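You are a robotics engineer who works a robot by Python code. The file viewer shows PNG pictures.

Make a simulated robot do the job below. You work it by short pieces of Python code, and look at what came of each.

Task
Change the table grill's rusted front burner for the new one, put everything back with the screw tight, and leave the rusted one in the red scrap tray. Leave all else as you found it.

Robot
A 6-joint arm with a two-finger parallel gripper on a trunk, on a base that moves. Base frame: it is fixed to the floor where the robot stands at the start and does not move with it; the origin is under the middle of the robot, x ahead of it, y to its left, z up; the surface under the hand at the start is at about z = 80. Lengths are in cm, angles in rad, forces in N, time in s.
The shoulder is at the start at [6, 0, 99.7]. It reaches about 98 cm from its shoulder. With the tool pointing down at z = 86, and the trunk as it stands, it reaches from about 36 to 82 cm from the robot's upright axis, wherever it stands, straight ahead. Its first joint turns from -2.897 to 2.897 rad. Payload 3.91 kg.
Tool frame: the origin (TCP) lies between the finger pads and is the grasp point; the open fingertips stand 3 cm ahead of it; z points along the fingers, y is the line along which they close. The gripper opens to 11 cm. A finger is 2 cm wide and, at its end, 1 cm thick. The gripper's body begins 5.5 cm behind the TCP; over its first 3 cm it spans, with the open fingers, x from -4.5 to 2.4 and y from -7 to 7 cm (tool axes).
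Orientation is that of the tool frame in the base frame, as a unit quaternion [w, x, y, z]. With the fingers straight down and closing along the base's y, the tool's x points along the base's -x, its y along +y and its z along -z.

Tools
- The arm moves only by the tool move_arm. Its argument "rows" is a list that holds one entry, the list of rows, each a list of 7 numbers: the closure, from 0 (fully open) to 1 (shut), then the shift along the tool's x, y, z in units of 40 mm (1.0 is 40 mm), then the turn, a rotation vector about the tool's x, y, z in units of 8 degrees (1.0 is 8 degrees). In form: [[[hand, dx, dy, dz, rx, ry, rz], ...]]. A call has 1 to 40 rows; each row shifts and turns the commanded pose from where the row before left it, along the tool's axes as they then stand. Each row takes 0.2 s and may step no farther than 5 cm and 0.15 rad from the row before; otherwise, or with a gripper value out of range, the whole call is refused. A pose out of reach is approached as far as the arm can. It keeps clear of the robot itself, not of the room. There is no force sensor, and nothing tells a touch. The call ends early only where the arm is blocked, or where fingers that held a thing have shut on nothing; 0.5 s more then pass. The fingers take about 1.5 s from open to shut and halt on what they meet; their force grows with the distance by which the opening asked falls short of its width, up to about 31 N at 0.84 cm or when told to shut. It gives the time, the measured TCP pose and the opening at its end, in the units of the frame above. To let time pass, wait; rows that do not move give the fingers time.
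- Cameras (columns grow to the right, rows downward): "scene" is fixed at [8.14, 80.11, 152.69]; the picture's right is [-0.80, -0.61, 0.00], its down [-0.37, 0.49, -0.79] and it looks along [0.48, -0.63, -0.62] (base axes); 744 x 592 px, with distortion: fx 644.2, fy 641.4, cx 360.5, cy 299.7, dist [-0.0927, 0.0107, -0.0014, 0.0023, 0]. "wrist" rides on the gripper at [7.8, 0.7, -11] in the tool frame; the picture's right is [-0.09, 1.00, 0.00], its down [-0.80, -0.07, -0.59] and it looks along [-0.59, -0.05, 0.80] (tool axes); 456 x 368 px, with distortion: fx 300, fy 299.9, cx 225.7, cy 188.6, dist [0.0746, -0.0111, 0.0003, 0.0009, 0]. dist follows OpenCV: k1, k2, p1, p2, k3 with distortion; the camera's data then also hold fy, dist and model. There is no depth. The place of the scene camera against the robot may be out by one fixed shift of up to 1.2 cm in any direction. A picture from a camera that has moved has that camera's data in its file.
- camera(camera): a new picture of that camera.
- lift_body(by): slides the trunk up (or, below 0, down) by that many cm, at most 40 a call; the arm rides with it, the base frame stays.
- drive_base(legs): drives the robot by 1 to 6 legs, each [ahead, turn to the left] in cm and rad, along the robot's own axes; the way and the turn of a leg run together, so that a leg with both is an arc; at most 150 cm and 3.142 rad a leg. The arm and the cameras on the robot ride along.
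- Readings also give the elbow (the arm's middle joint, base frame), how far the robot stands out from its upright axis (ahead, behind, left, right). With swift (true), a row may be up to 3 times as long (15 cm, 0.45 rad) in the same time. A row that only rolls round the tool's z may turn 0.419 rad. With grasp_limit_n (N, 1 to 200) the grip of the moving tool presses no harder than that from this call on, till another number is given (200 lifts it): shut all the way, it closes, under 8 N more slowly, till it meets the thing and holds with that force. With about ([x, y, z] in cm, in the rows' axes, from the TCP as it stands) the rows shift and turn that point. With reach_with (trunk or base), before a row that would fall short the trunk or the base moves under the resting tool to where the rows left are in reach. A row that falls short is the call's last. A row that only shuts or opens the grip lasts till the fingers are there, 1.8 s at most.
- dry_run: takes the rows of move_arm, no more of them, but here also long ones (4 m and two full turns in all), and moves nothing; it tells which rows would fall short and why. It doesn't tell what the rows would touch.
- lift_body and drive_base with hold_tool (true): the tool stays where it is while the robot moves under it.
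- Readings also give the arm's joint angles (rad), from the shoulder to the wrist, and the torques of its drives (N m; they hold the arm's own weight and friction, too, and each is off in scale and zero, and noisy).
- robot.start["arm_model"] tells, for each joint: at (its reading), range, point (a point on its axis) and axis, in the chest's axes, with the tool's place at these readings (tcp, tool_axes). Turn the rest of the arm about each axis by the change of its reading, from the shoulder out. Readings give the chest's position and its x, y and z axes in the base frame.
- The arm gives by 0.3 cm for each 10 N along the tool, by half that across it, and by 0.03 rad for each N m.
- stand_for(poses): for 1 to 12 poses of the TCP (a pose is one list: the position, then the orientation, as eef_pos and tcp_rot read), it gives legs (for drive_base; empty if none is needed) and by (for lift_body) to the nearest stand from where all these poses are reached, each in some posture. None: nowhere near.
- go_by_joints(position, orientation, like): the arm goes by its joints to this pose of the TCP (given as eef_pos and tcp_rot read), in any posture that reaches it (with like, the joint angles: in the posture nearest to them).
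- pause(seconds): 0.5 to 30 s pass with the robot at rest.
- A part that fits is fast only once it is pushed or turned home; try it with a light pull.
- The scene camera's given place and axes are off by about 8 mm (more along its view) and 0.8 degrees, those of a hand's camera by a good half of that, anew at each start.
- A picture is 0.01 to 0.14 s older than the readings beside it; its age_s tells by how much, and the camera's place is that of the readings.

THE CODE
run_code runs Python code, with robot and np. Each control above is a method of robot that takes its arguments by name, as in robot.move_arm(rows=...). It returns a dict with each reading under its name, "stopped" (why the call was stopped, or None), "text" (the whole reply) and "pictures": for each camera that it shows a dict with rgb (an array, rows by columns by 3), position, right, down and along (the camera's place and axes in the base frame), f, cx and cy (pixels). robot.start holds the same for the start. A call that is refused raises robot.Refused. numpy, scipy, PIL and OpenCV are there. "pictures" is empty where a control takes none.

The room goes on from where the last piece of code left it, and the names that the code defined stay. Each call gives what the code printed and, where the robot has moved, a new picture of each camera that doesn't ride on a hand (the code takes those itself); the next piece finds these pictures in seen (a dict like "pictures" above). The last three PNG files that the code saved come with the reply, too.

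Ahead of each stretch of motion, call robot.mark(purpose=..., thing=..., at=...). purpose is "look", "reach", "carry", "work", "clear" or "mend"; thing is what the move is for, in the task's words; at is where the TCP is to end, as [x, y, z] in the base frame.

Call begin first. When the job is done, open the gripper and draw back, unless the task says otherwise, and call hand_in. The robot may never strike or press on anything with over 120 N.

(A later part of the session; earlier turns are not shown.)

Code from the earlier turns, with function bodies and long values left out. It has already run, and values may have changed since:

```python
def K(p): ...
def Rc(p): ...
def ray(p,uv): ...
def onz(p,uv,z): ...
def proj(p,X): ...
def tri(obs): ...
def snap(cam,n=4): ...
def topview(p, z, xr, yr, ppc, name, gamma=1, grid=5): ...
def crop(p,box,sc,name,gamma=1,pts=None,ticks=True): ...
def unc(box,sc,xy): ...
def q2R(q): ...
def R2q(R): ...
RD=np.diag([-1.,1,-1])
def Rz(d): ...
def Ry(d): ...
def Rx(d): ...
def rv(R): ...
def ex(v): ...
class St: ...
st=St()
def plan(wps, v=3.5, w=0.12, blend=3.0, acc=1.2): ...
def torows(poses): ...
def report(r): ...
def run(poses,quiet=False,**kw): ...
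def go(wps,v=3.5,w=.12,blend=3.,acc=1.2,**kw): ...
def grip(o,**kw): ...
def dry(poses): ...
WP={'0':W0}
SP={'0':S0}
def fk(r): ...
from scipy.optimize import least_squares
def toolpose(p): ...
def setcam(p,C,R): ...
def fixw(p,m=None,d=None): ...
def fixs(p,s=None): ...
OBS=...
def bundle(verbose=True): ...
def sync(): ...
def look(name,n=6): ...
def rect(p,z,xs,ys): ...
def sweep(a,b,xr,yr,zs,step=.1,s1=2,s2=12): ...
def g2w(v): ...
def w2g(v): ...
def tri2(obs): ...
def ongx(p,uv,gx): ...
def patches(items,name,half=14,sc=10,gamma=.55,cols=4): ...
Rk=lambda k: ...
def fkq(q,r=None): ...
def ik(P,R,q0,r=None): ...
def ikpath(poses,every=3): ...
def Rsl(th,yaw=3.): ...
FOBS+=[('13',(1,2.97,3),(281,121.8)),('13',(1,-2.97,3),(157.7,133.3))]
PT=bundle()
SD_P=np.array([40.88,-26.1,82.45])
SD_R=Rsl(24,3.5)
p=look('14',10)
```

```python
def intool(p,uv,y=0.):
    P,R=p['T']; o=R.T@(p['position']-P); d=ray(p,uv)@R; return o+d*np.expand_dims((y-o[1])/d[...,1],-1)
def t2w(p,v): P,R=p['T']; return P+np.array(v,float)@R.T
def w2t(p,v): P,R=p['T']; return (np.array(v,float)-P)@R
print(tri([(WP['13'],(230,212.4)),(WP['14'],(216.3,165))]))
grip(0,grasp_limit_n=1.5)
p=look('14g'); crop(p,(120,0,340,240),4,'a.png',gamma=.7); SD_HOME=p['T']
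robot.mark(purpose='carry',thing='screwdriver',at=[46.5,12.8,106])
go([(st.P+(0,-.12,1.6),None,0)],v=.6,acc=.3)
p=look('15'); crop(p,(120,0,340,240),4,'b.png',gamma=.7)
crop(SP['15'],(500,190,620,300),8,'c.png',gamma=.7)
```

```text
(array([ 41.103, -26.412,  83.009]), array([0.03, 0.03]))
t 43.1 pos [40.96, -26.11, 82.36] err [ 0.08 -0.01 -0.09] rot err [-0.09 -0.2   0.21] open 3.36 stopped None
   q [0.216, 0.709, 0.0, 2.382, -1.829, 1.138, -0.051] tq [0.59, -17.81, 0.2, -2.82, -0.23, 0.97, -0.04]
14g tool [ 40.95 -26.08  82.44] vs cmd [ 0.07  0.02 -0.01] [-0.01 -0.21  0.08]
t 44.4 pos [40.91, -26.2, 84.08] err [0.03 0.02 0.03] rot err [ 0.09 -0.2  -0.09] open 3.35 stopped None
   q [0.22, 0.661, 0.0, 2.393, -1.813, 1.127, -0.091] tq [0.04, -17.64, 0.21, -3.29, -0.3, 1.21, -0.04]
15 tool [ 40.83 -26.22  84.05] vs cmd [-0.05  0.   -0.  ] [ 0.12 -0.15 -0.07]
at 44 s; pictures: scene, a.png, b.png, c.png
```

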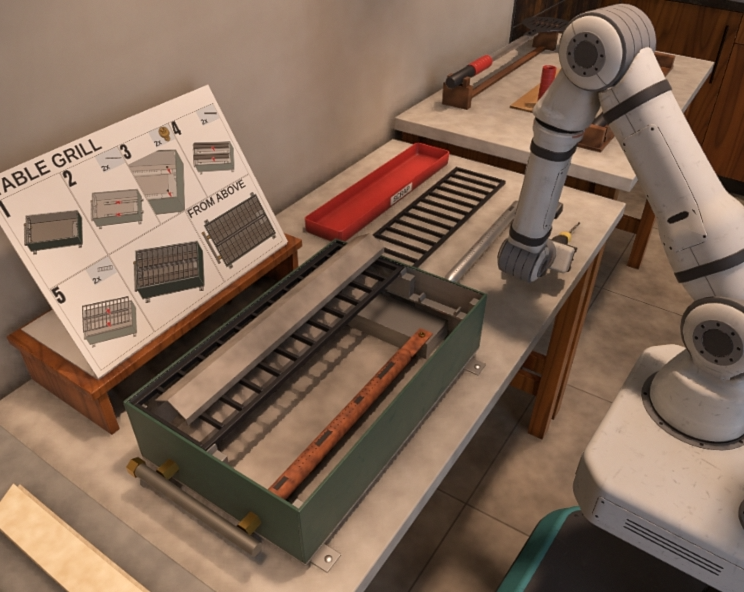

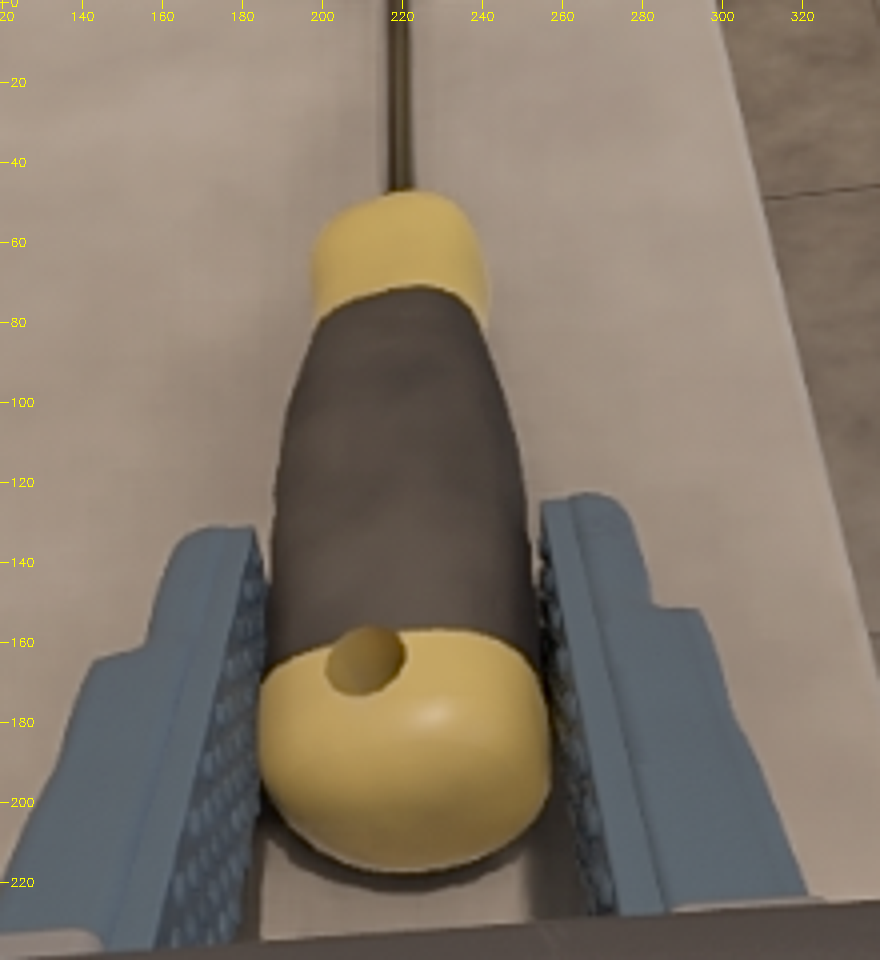

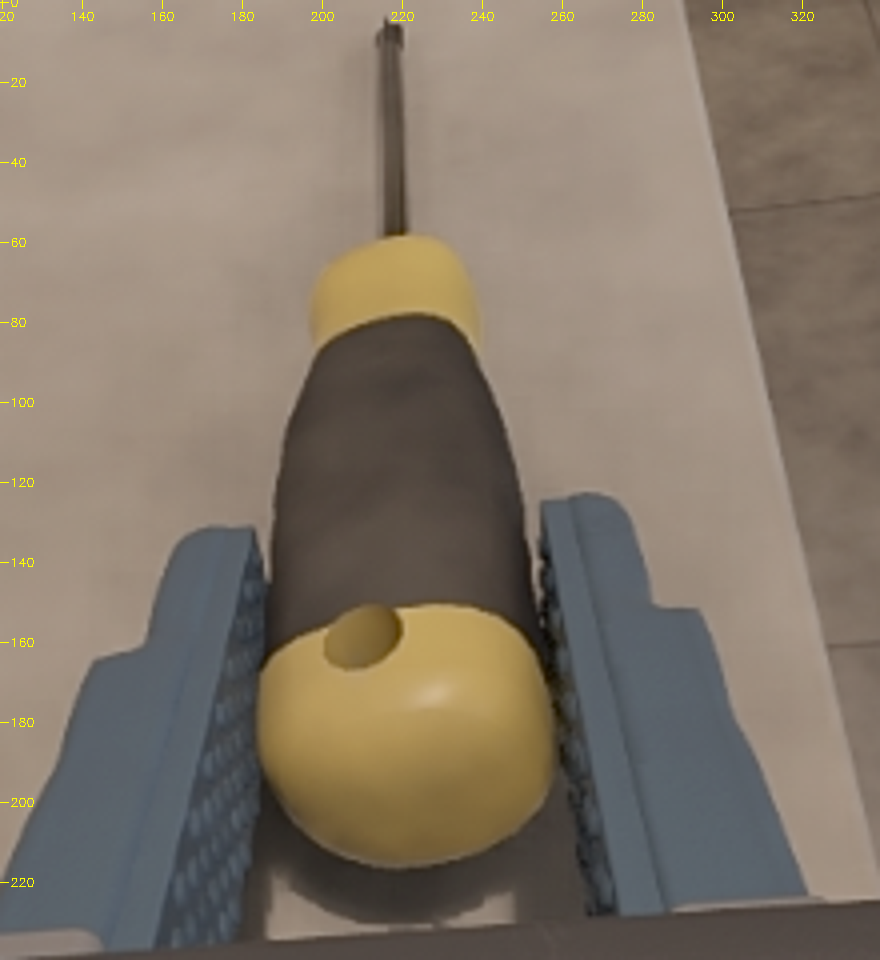

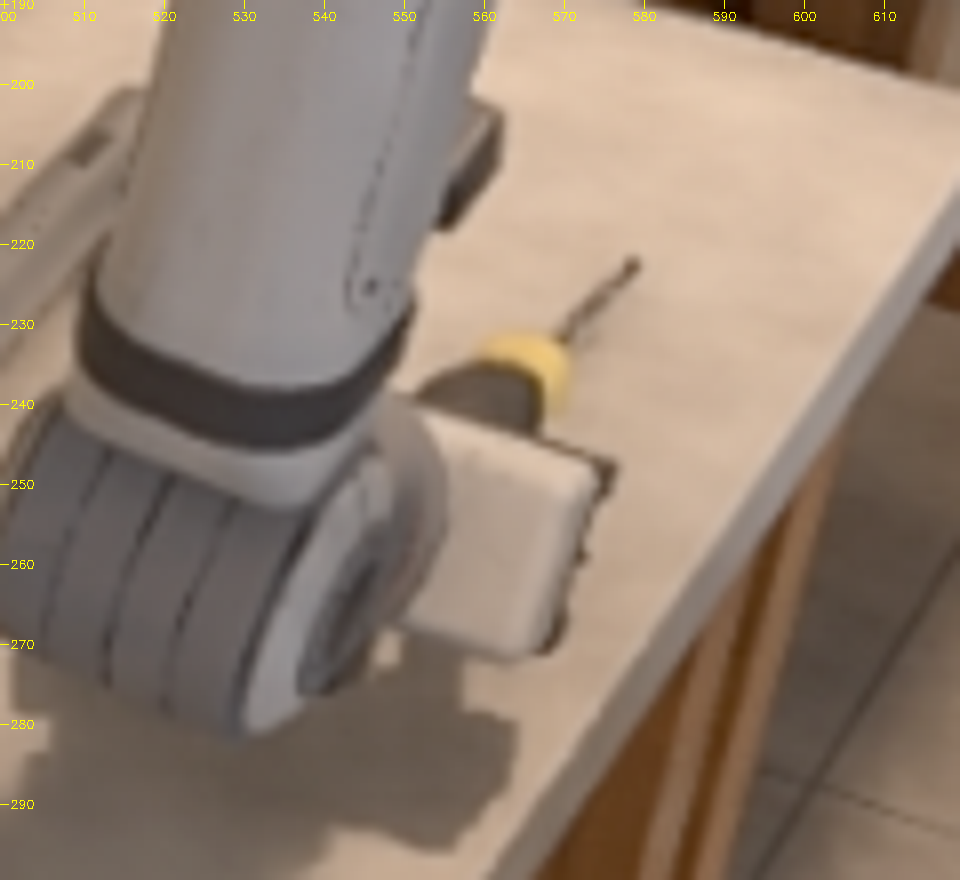

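```python
p=WP['15']; tipw=onz(p,(216.3,4),80.15); print(tipw,w2t(p,tipw), tri([(p,(216.3,4)),(SP['15'],(579,221.8))]))
tt=w2t(p,tipw); piv=np.array([0,0,2.5]); L=np.hypot(tt[0],tt[2]-2.5); a0=np.arctan2(tt[0],tt[2]-2.5); print(L,np.degrees(a0))
wps=[]
for a in np.linspace(a0,np.radians(0.3),4)[1:]:
    d=np.array([tt[0]-L*np.sin(a),0,tt[2]-2.5-L*np.cos(a)]); wps.append((st.P+st.R@d,None,0))
print(wps[-1])
go(wps,v=.8,acc=.25,blend=1)
p=look('16',10); crop(p,(120,0,340,240),4,'a.png',gamma=.7,pts=t2w(p,[(0,0,z) for z in (0,3,9,14,L+2.5)]))
```

```text
[ 42.064 -45.69   80.15 ] [ 4.411 -0.058 19.401] (array([ 41.936, -44.38 ,  80.842]), array([0.05, 0.05]))
17.467320146339162 14.62748561555936
(array([ 40.956, -27.458,  88.226]), None, 0)
STOPPED t: 46.2
eef_pos: [41.1, -27.29, 87.68]
tcp_rot: [0.372, 0.611, -0.575, 0.397]
opening: 2.44
joint angles: [0.248, 0.553, 0.0, 2.398, -1.794, 1.1, -0.201]
joint torques: [0.3, -16.15, 0.31, -4.3, -0.51, 1.05, -0.08]
elbow: [29.6, -5.99, 131.66]
joints allow a turn about the tool's z of: [3.142, -2.793]
trunk travel left (down, up): [-42.2, 18.8]
robot x, y, heading: [-0.06, 0.02, 0.001]
stands out: [46.4, 26.0, 26.3, 30.5]
chest position: [0.03, 0.05, 99.71]
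chest axes: [[1.0, 0.0, -0.0001], [0.0, 1.0, 0.0001], [0.0001, -0.0001, 1.0]]
stopped in row 7: the held thing left the tool; the commanded pose is now the measured one
t 46.2 pos [41.1, -27.29, 87.68] err [ 0.14  0.17 -0.55] rot err [ 0.08 -0.11  0.05] open 2.44 stopped stopped in row 7: the held thing left the tool; the commanded pose is now the measured one
   q [0.248, 0.553, 0.0, 2.398, -1.794, 1.1, -0.201] tq [0.3, -16.15, 0.31, -4.3, -0.51, 1.05, -0.08]
16 tool [ 41.11 -27.24  87.72] vs cmd [ 0.15  0.21 -0.51] [ 0.11 -0.15  0.06]
at 47 s; pictures: scene, a.png
```

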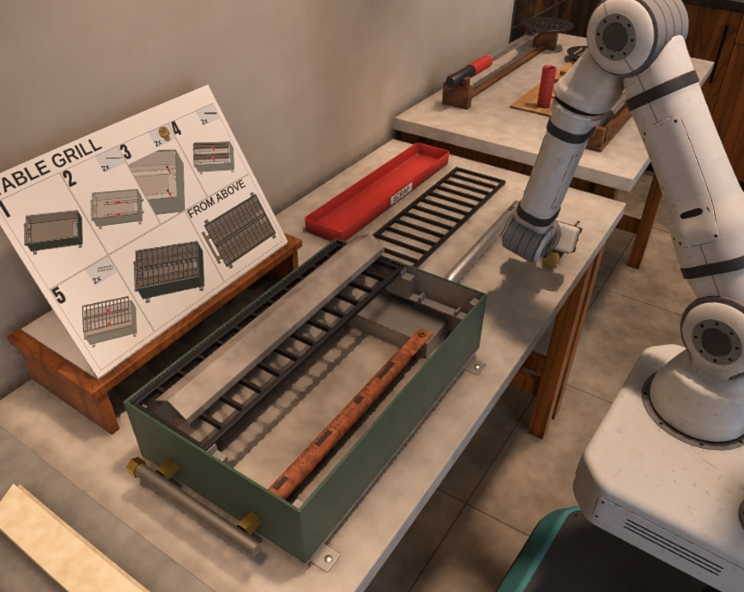

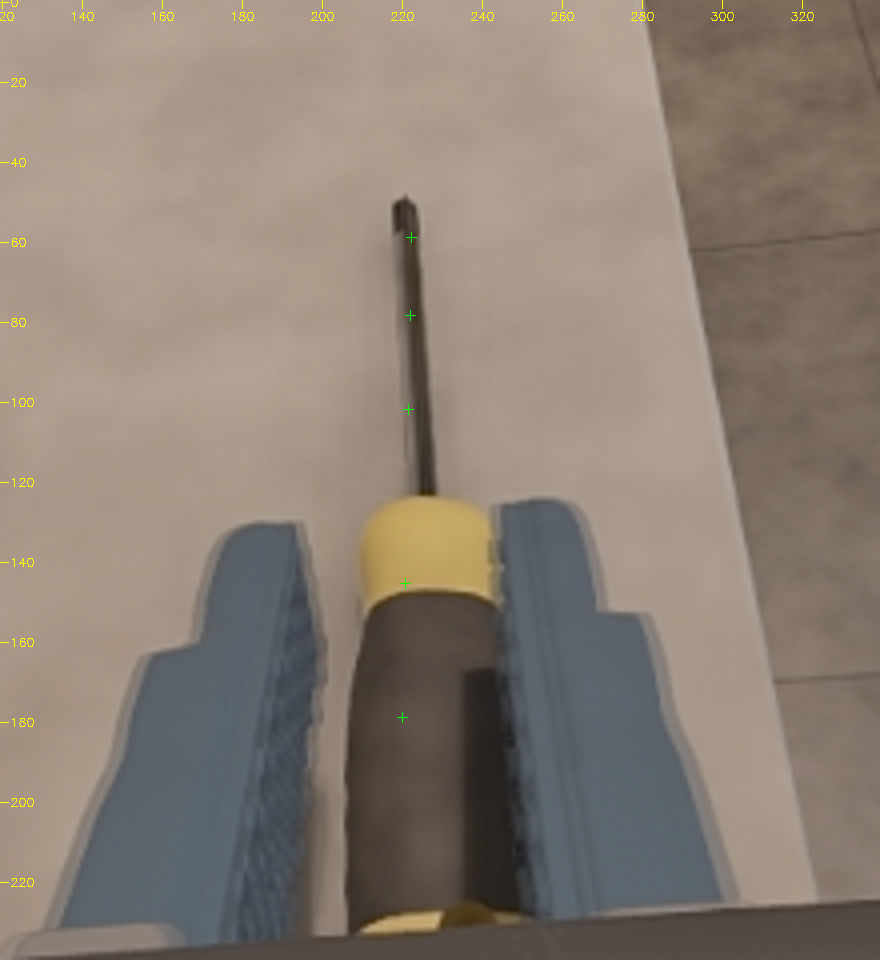

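```python
p=look('17',10)
crop(p,None,2.5,'a.png',gamma=.7)
topview(p,81.3,(36,47),(-48,-22),45,'b.png',gamma=.8,grid=1)
print(onz(p,(220.7,48.5),80.45),onz(p,(226.3,123),81.0))
```

```text
17 tool [ 41.1  -27.26  87.72] vs cmd [ 0.14  0.19 -0.51] [ 0.11 -0.14  0.06]
[ 42.323 -45.722  80.45 ] [ 41.575 -36.281  81.   ]
at 47 s; pictures: a.png, b.png
```

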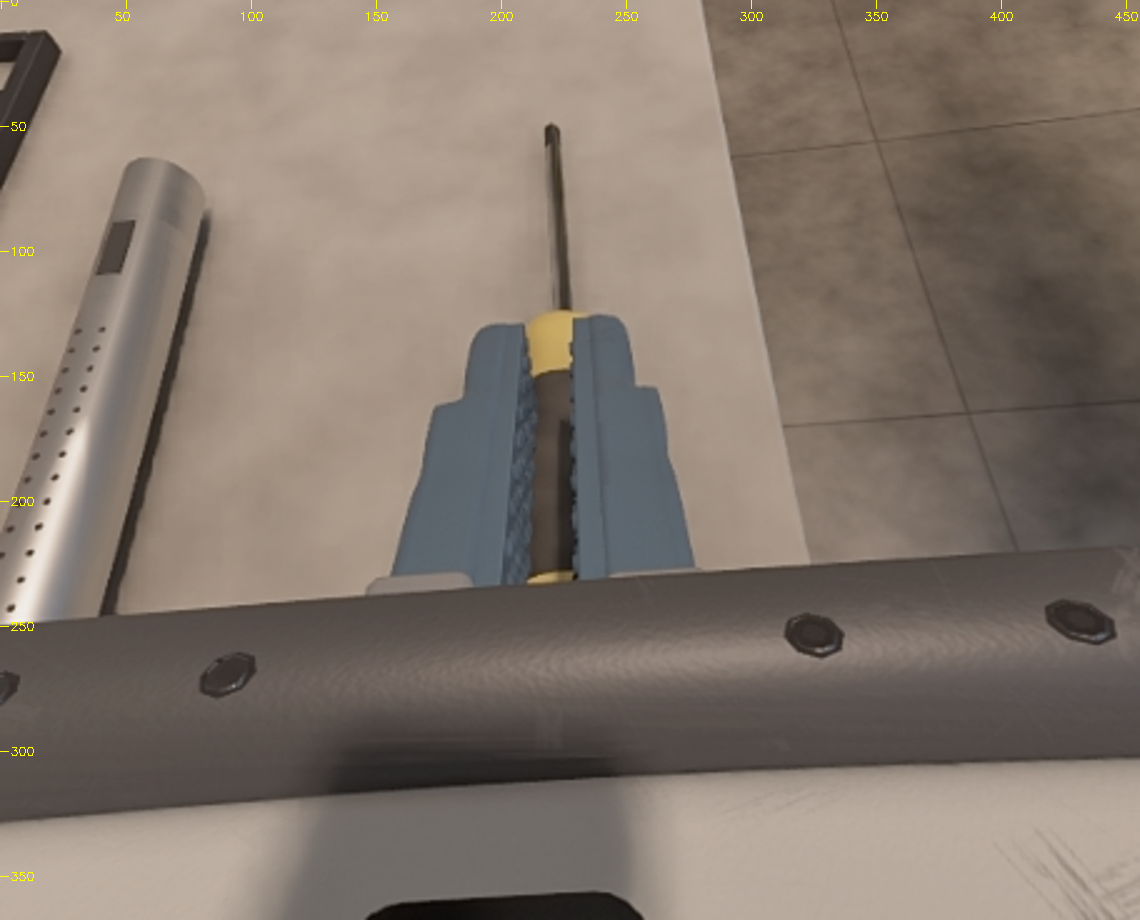

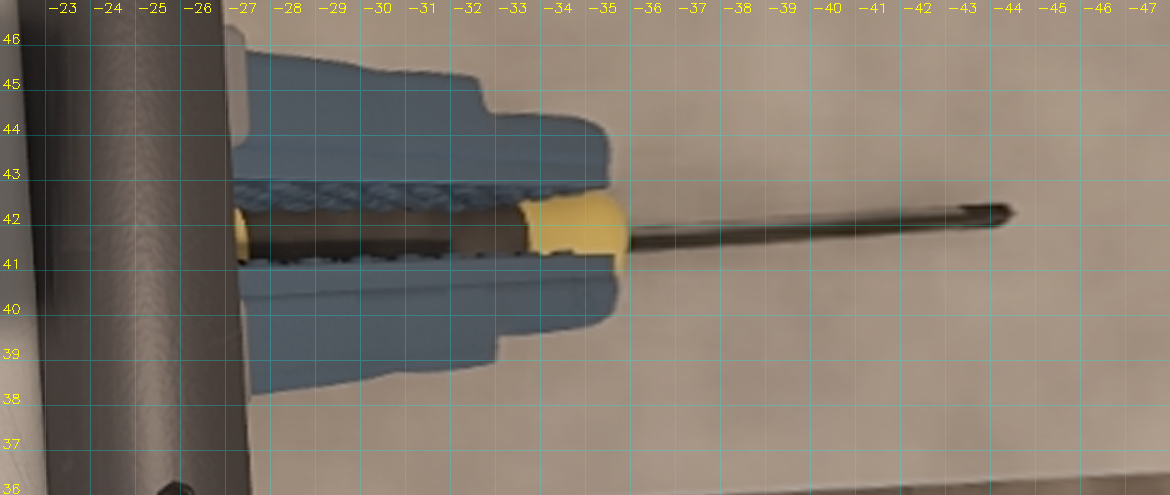

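```python
sync(); st.o=4.8
SD_P=np.array([40.92,-27.35,82.25]); SD_R=Rsl(24,4.2)
robot.mark(purpose='mend',thing='screwdriver',at=list(SD_P))
grip(4.8,grasp_limit_n=200,quiet=True)
go([(SD_P,SD_R,4.8)],v=1.5,acc=.4)
p=look('18',10); crop(p,(120,0,340,250),4,'a.png',gamma=.7)
grip(0)
p=look('18g',10); crop(p,(120,0,340,250),4,'b.png',gamma=.7); SD_HOME=p['T']
```

```text
t 50.2 pos [40.96, -27.37, 82.11] err [ 0.04 -0.02 -0.14] rot err [ 0.15 -0.04 -0.11] open 4.81 stopped None
   q [0.253, 0.717, 0.0, 2.375, -1.874, 1.136, -0.049] tq [0.4, -18.54, 0.26, -3.81, -0.36, 1.04, -0.05]
18 tool [ 40.96 -27.36  82.16] vs cmd [ 0.04 -0.01 -0.09] [ 0.08 -0.09 -0.13]
t 51.2 pos [40.94, -27.37, 82.09] err [ 0.02 -0.02 -0.16] rot err [ 0.03  0.06 -0.08] open 3.31 stopped None
   q [0.251, 0.719, 0.0, 2.375, -1.874, 1.138, -0.049] tq [-0.32, -17.72, 0.08, -3.07, -0.36, 0.89, -0.11]
18g tool [ 40.95 -27.34  82.14] vs cmd [ 0.03  0.01 -0.11] [-0.01  0.   -0.1 ]
at 51 s; pictures: scene, a.png, b.png
```

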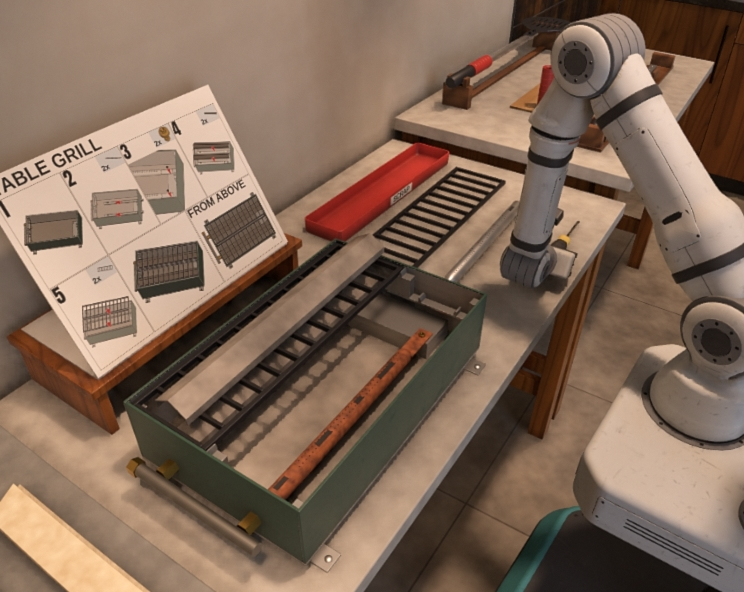

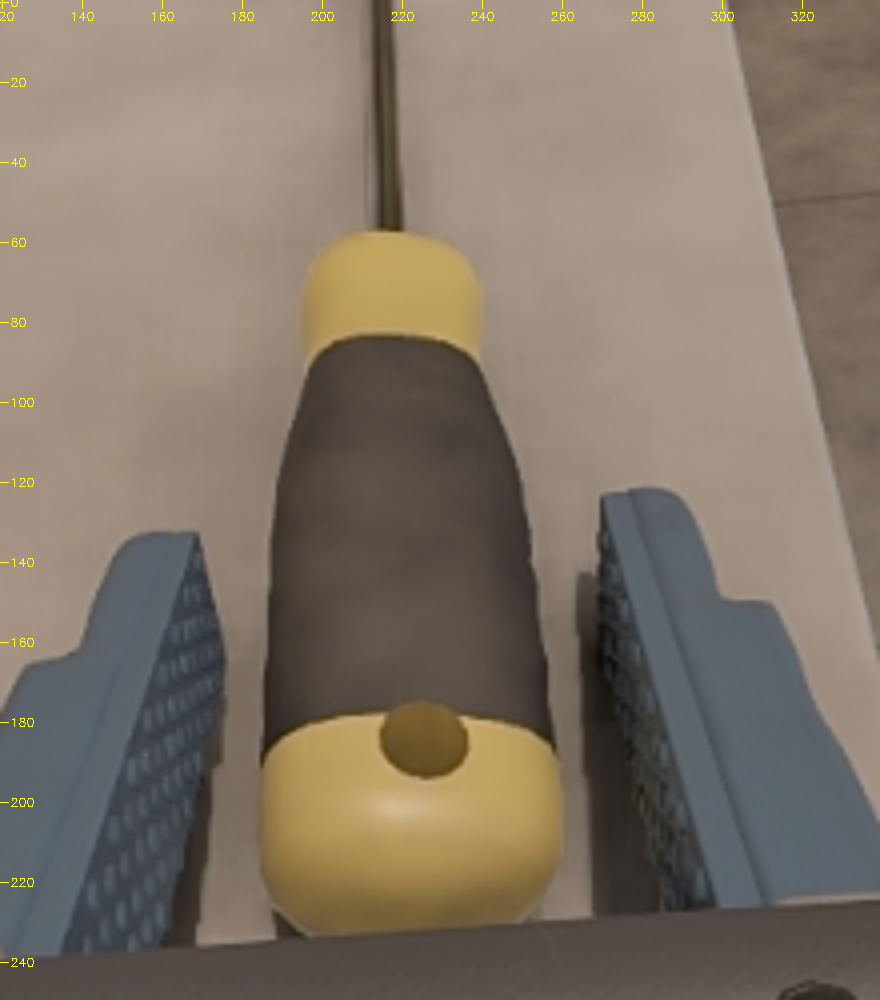

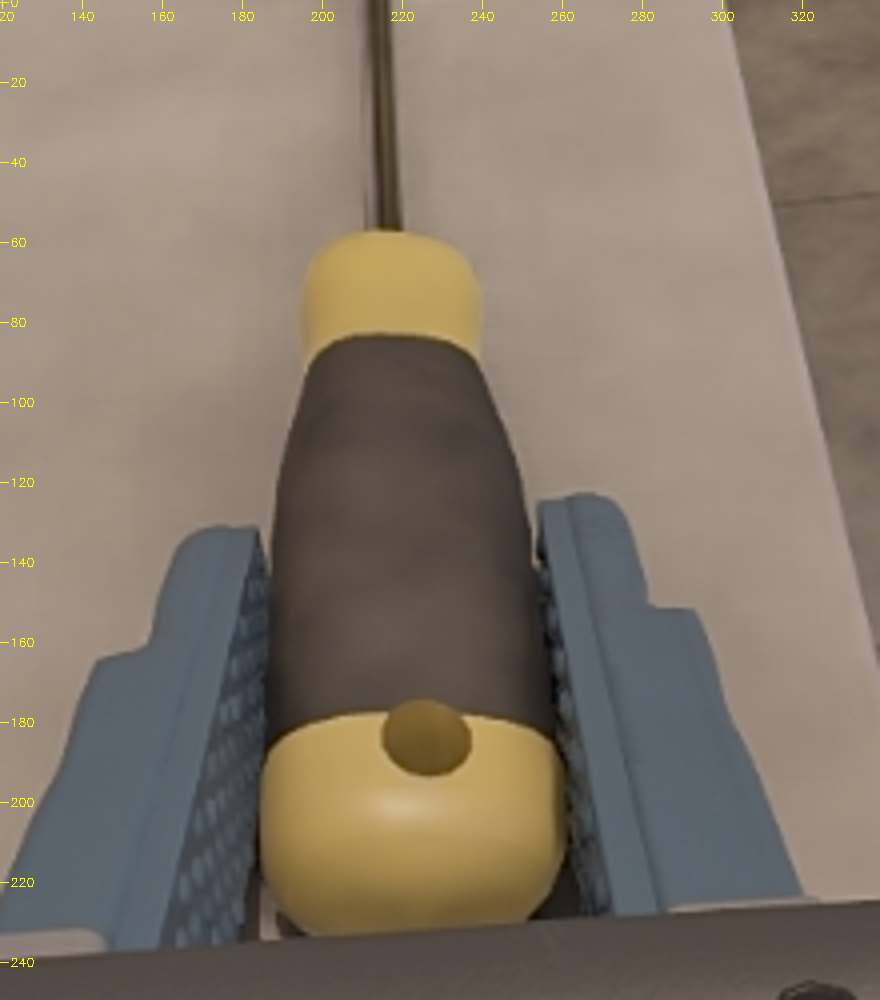

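```python
def RY(y): return Rz(y)@RD
tip_t=w2t(WP['18g'],(42.32,-45.7,80.45)); print(tip_t)
sync()
ps=plan([((41,-26.5,91),Rsl(28,4),0),((43,-18,105),Rsl(72,-25),0),((45.5,-9,109),RY(0),0),(g2w((0.1,-31,108.6)),RY(-87),0)],v=3.5,w=.14,blend=4,acc=.9)
ikpath(ps,4); print(np.array([P+R@tip_t for P,R,o in ps])[::3].round(1))
robot.mark(purpose='carry',thing='screwdriver',at=list(g2w((0.1,-31,108.6))))
run(ps)
p=look('19',10); crop(p,None,2.5,'a.png',gamma=.7)
crop(SP['19'],(400,130,560,320),6,'b.png',gamma=.7,pts=[t2w(p,tip_t)])
```

```text
[ 5.943 -0.051 17.51 ]
0 [ 41.  -27.3  82.6] [ 0.25  0.71  0.    2.38 -1.87  1.13 -0.06] 0.0
4 [ 41.2 -25.5  92.4] [ 0.24  0.36  0.    2.37 -1.54  0.94 -0.48] 0.0
8 [ 42.4 -20.3 101.1] [ 0.26  0.13  0.    2.11 -0.64  0.99 -1.14] 0.0
12 [ 43.7 -15.5 106.1] [ 0.28  0.09  0.    1.95 -0.24  1.19 -0.99] 0.0
16 [ 44.9 -11.3 107.9] [ 0.25  0.06  0.    1.92 -0.08  1.22 -0.49] 0.0
20 [ 45.8  -7.8 108.7] [ 0.19  0.03  0.    1.92 -0.01  1.2   0.09] 0.0
24 [ 46.4  -4.9 108.8] [0.12 0.03 0.   1.92 0.   1.19 0.7 ] 0.0
28 [ 47.   -2.3 108.6] [0.06 0.04 0.   1.92 0.   1.19 1.3 ] 0.0
31 [ 47.2  -1.5 108.6] [0.04 0.04 0.   1.91 0.   1.19 1.48] 0.0
[[ 42.4 -45.6  80.8]
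 [ 42.2 -44.8  86.2]
 [ 40.  -39.2  88.3]
 [ 38.4 -30.8  89.5]
 [ 37.5 -23.   90.4]
 [ 37.7 -16.1  90.8]
 [ 38.8  -9.9  91.2]
 [ 40.3  -4.8  91.3]
 [ 42.4  -0.6  91.3]
 [ 44.9   2.7  91.2]
 [ 46.7   4.3  91.1]]
t 57.9 pos [47.2, -1.65, 108.54] err [-0.02 -0.15 -0.06] rot err [ 0.25 -0.07  0.4 ] open 3.31 stopped None
   q [0.04, 0.04, 0.0, 1.915, 0.002, 1.189, 1.473] tq [0.05, -12.46, 0.1, -9.57, -0.15, 0.07, -0.1]
19 tool [ 47.07  -1.64 108.59] vs cmd [-0.15 -0.14 -0.01] [0.15 0.02 0.34]
at 58 s; pictures: scene, a.png, b.png
```

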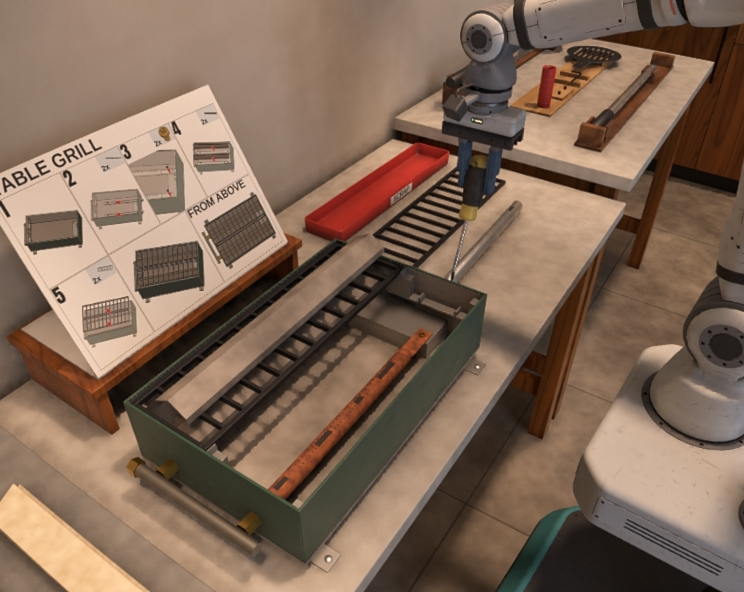

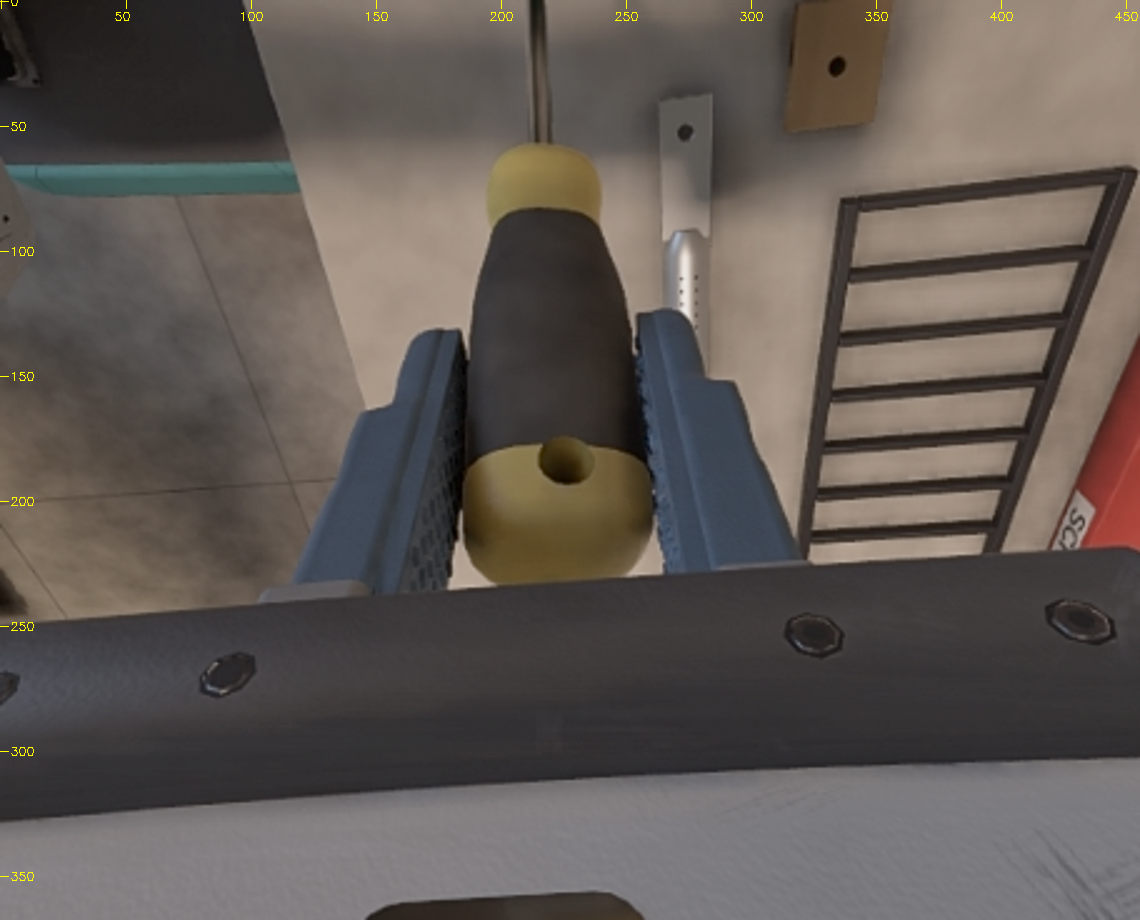

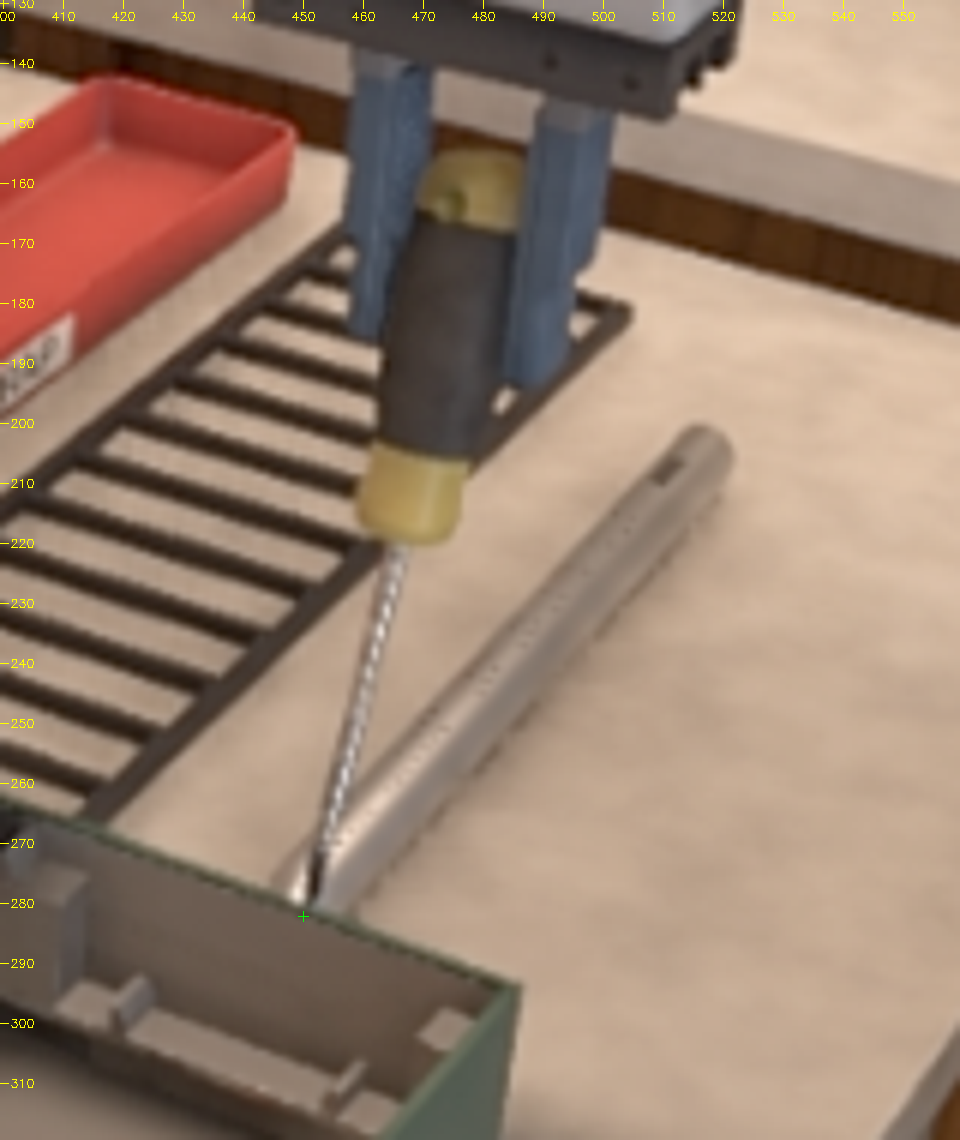

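```python
sync()
robot.mark(purpose='work',thing='screwdriver',at=list(g2w((0.1,-23.4,108.2))))
go([(g2w((0.1,-29.5,108.2)),RY(-87),0),(g2w((0.1,-24.2,108.6)),RY(-87),0)],v=.8,acc=.3,blend=1)
p=look('20',10); crop(p,(120,0,340,250),4,'a.png',gamma=.7,pts=t2w(p,[(0,0,z) for z in (0,3,9,14,18)]))
crop(SP['20'],(400,130,560,320),6,'b.png',gamma=.7,pts=t2w(p,[(0,0,z) for z in (0,3,9,14,18)]))
```

```text
t 60.5 pos [46.92, 5.33, 108.69] err [0.05 0.04 0.09] rot err [-1.05 -0.11 -0.25] open 3.18 stopped None
   q [-0.138, 0.042, 0.0, 1.911, -0.021, 1.187, 1.667] tq [-1.45, -12.06, -0.07, -10.46, 1.15, 0.24, -0.21]
20 tool [ 46.91   5.28 108.68] vs cmd [ 0.05 -0.01  0.08] [-1.08 -0.22 -0.24]
at 61 s; pictures: scene, a.png, b.png
```

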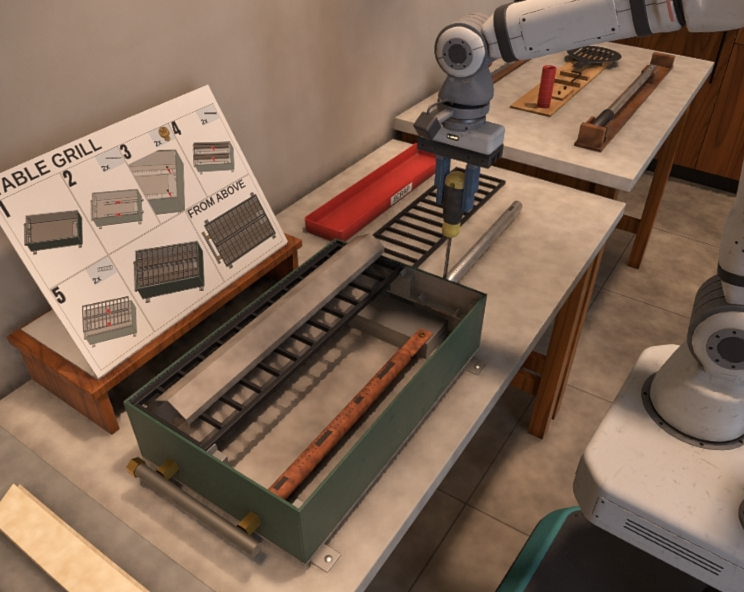

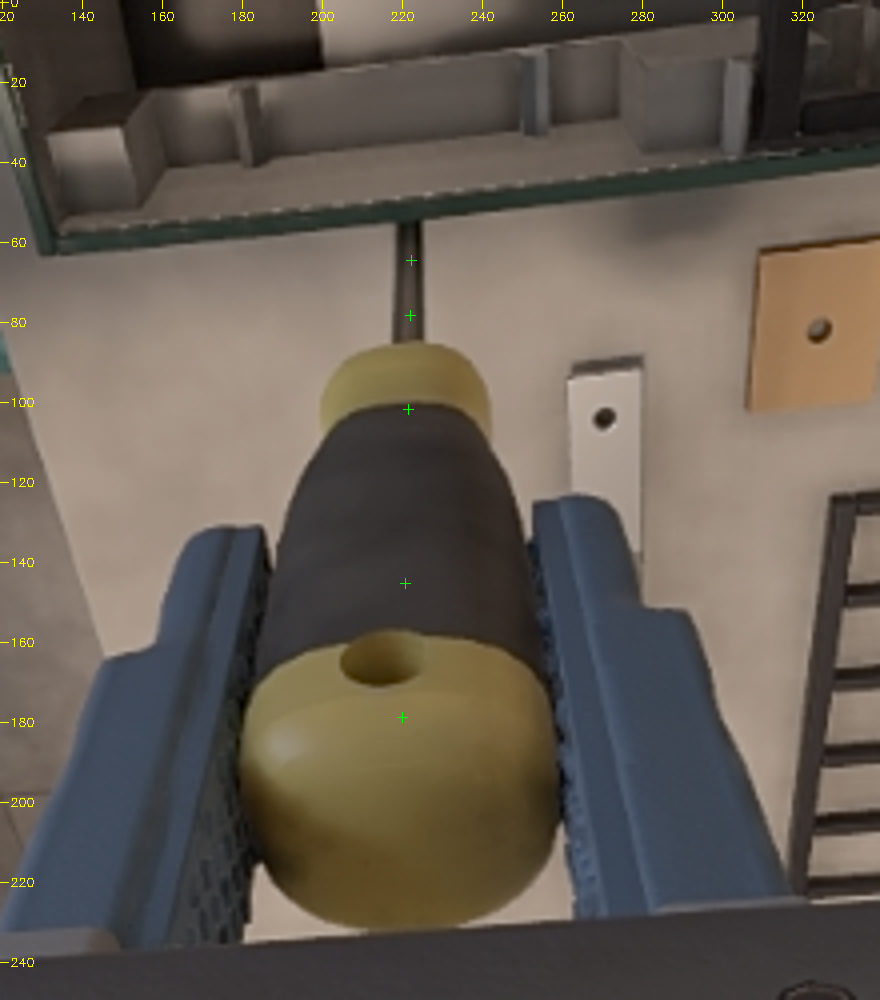

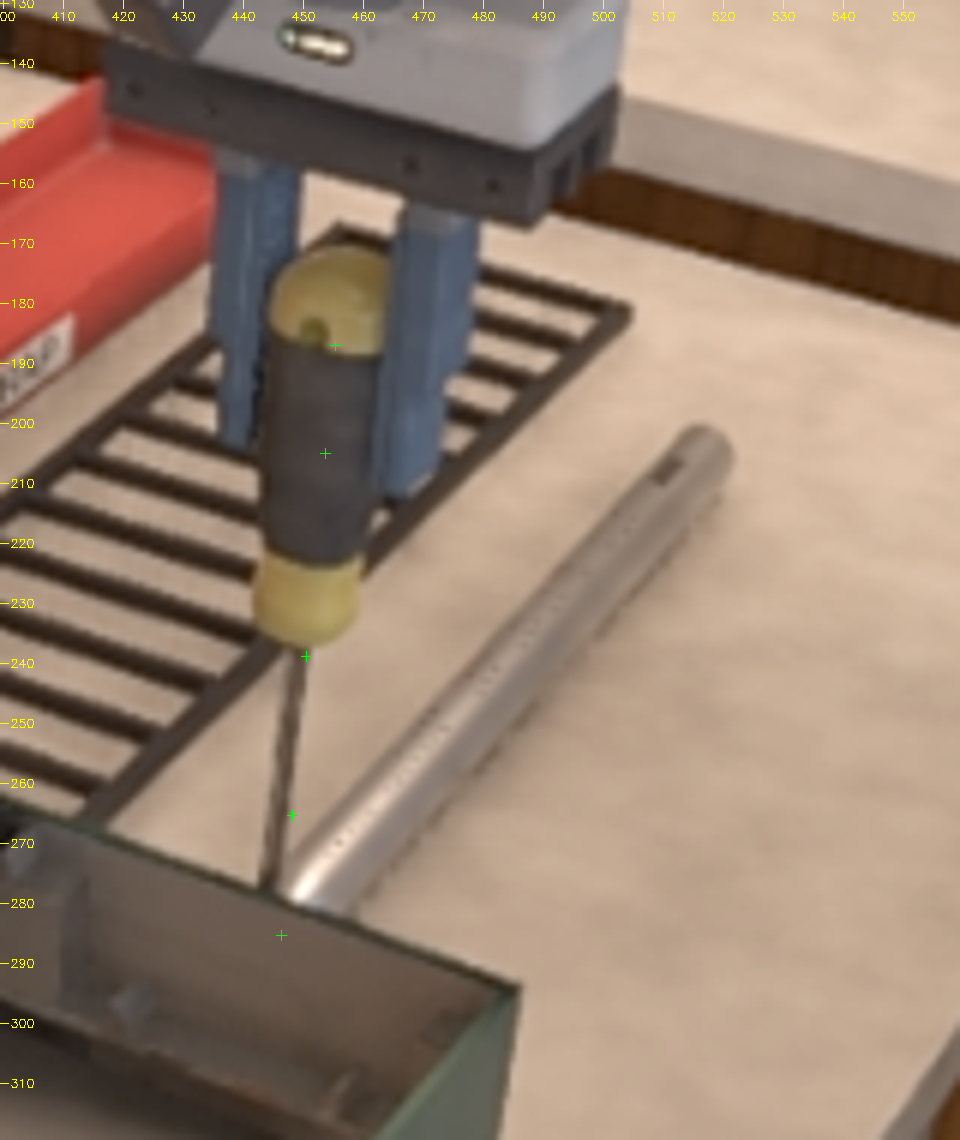

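```python
def ray2(p,uv):
    P,R=p['T']; o=R.T@(p['position']-P); d=ray(p,uv)@R; d=d[[0,2]]; return o[[0,2]],d/np.linalg.norm(d)
p=WP['18g']
hw=onz(p,(226,184),83.03); h=w2t(p,hw-(0,0,1.53))[[0,2]]; a=np.radians(24-2.6); print(hw,h)
u=np.array([np.sin(a),np.cos(a)]); n=np.array([np.cos(a),-np.sin(a)])
MODEL=[]
for uv,r in (((226,184),1.53),((218,83),1.2),((216,57),1.25)):
    o,d=ray2(p,uv); t,s=np.linalg.solve(np.c_[d,-u],h+r*n-o); MODEL.append((r,s))
print(MODEL)
def fitdrv(p,uvs,extra=None):
    def f(x):
        u=np.array([np.sin(x[2]),np.cos(x[2])]); n=np.array([u[1],-u[0]]); r=[]
        for (rr,s),uv in zip(MODEL,uvs):
            o,d=ray2(p,uv); q=x[:2]+rr*n+s*u-o; r.append(q[0]*d[1]-q[1]*d[0])
        if extra is not None: r.append((np.array(extra)-x[:2])@n)
        return r
    so=least_squares(f,[0,0,0]); print('hole axis pt',so.x[:2],'tilt',np.degrees(so.x[2]),'res',so.fun); return so.x
p=WP['20']; e=onz(p,(221,54.5),92.9); print(w2g(e),w2t(p,e))
x=fitdrv(p,[(215,164),(221,100),(221,85)],w2t(p,e)[[0,2]]-(0.3,0))
print(w2t(p,tri([(p,(215,164)),(SP['20'],(451.8,184.7))])[0]), w2t(WP['19'],tri([(WP['19'],(226,184)),(SP['19'],(474.5,163.5))])[0]))
```

```text
[ 40.597 -26.559  83.03 ] [-0.911 -0.472]
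[(1.53, np.float64(-0.07016878932727219)), (1.2, np.float64(6.302863227932801)), (1.25, np.float64(8.33508510096816))]
[  0.244 -23.163  92.9  ] [ 1.349  0.047 15.757]
hole axis pt [ 0.48  -1.941] tilt 1.7657022450231021 res [-0.036  0.019  0.038  0.024]
[ 1.406 -0.046 -1.052] [ 0.643  0.319 -1.297]
at 61 s; pictures: none, as the robot has not moved
```

```python
SCREW=PT['screw'].copy()
go([(g2w((0.1,-23.08,108.6)),RY(-87),0)],v=.5,acc=.25)
p=look('21',6)
robot.mark(purpose='reach',thing='screw',at=[SCREW[0],SCREW[1],106.5])
go([(g2w((0.1,-24.2,109.6)),RY(-90),0),(g2w((0.1,-24,112.8)),RY(-100),0),(g2w((0.1,-18,112.8)),RY(-125),0),((SCREW[0],SCREW[1],106.5),RY(-145),0)],v=2,w=.12,acc=.6,blend=1.5)
p=look('22',16); crop(p,(120,0,340,250),4,'a.png',gamma=.7,pts=t2w(p,[(0,0,z) for z in (0,3,9,14,18)]))
crop(SP['22'],(380,180,480,350),7,'b.png',gamma=.7,pts=t2w(p,[(0,0,z) for z in (0,3,9,14,18)]))
crop(p,(190,35,255,95),16,'c.png',gamma=.6)
```

```text
t 61.7 pos [47.0, 6.21, 108.77] err [ 0.19 -0.2   0.17] rot err [-1.05 -0.11 -0.25] open 3.18 stopped None
   q [-0.162, 0.045, 0.0, 1.908, -0.023, 1.187, 1.693] tq [-1.84, -12.11, 0.35, -9.3, 1.32, 0.07, -0.16]
21 tool [ 46.92   6.22 108.72] vs cmd [ 0.11 -0.18  0.12] [-1.11 -0.23 -0.25]
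t 64.8 pos [46.59, 12.78, 106.48] err [ 0.12  0.01 -0.02] rot err [-0.25  0.04 -0.31] open 3.11 stopped None
   q [-0.307, 0.091, 0.0, 1.915, -0.003, 1.136, 2.845] tq [0.81, -13.27, 0.24, -9.52, -0.07, -0.07, -0.15]
22 tool [ 46.54  12.8  106.53] vs cmd [0.07 0.03 0.03] [-0.21  0.   -0.36]
at 65 s; pictures: scene, a.png, b.png, c.png
```

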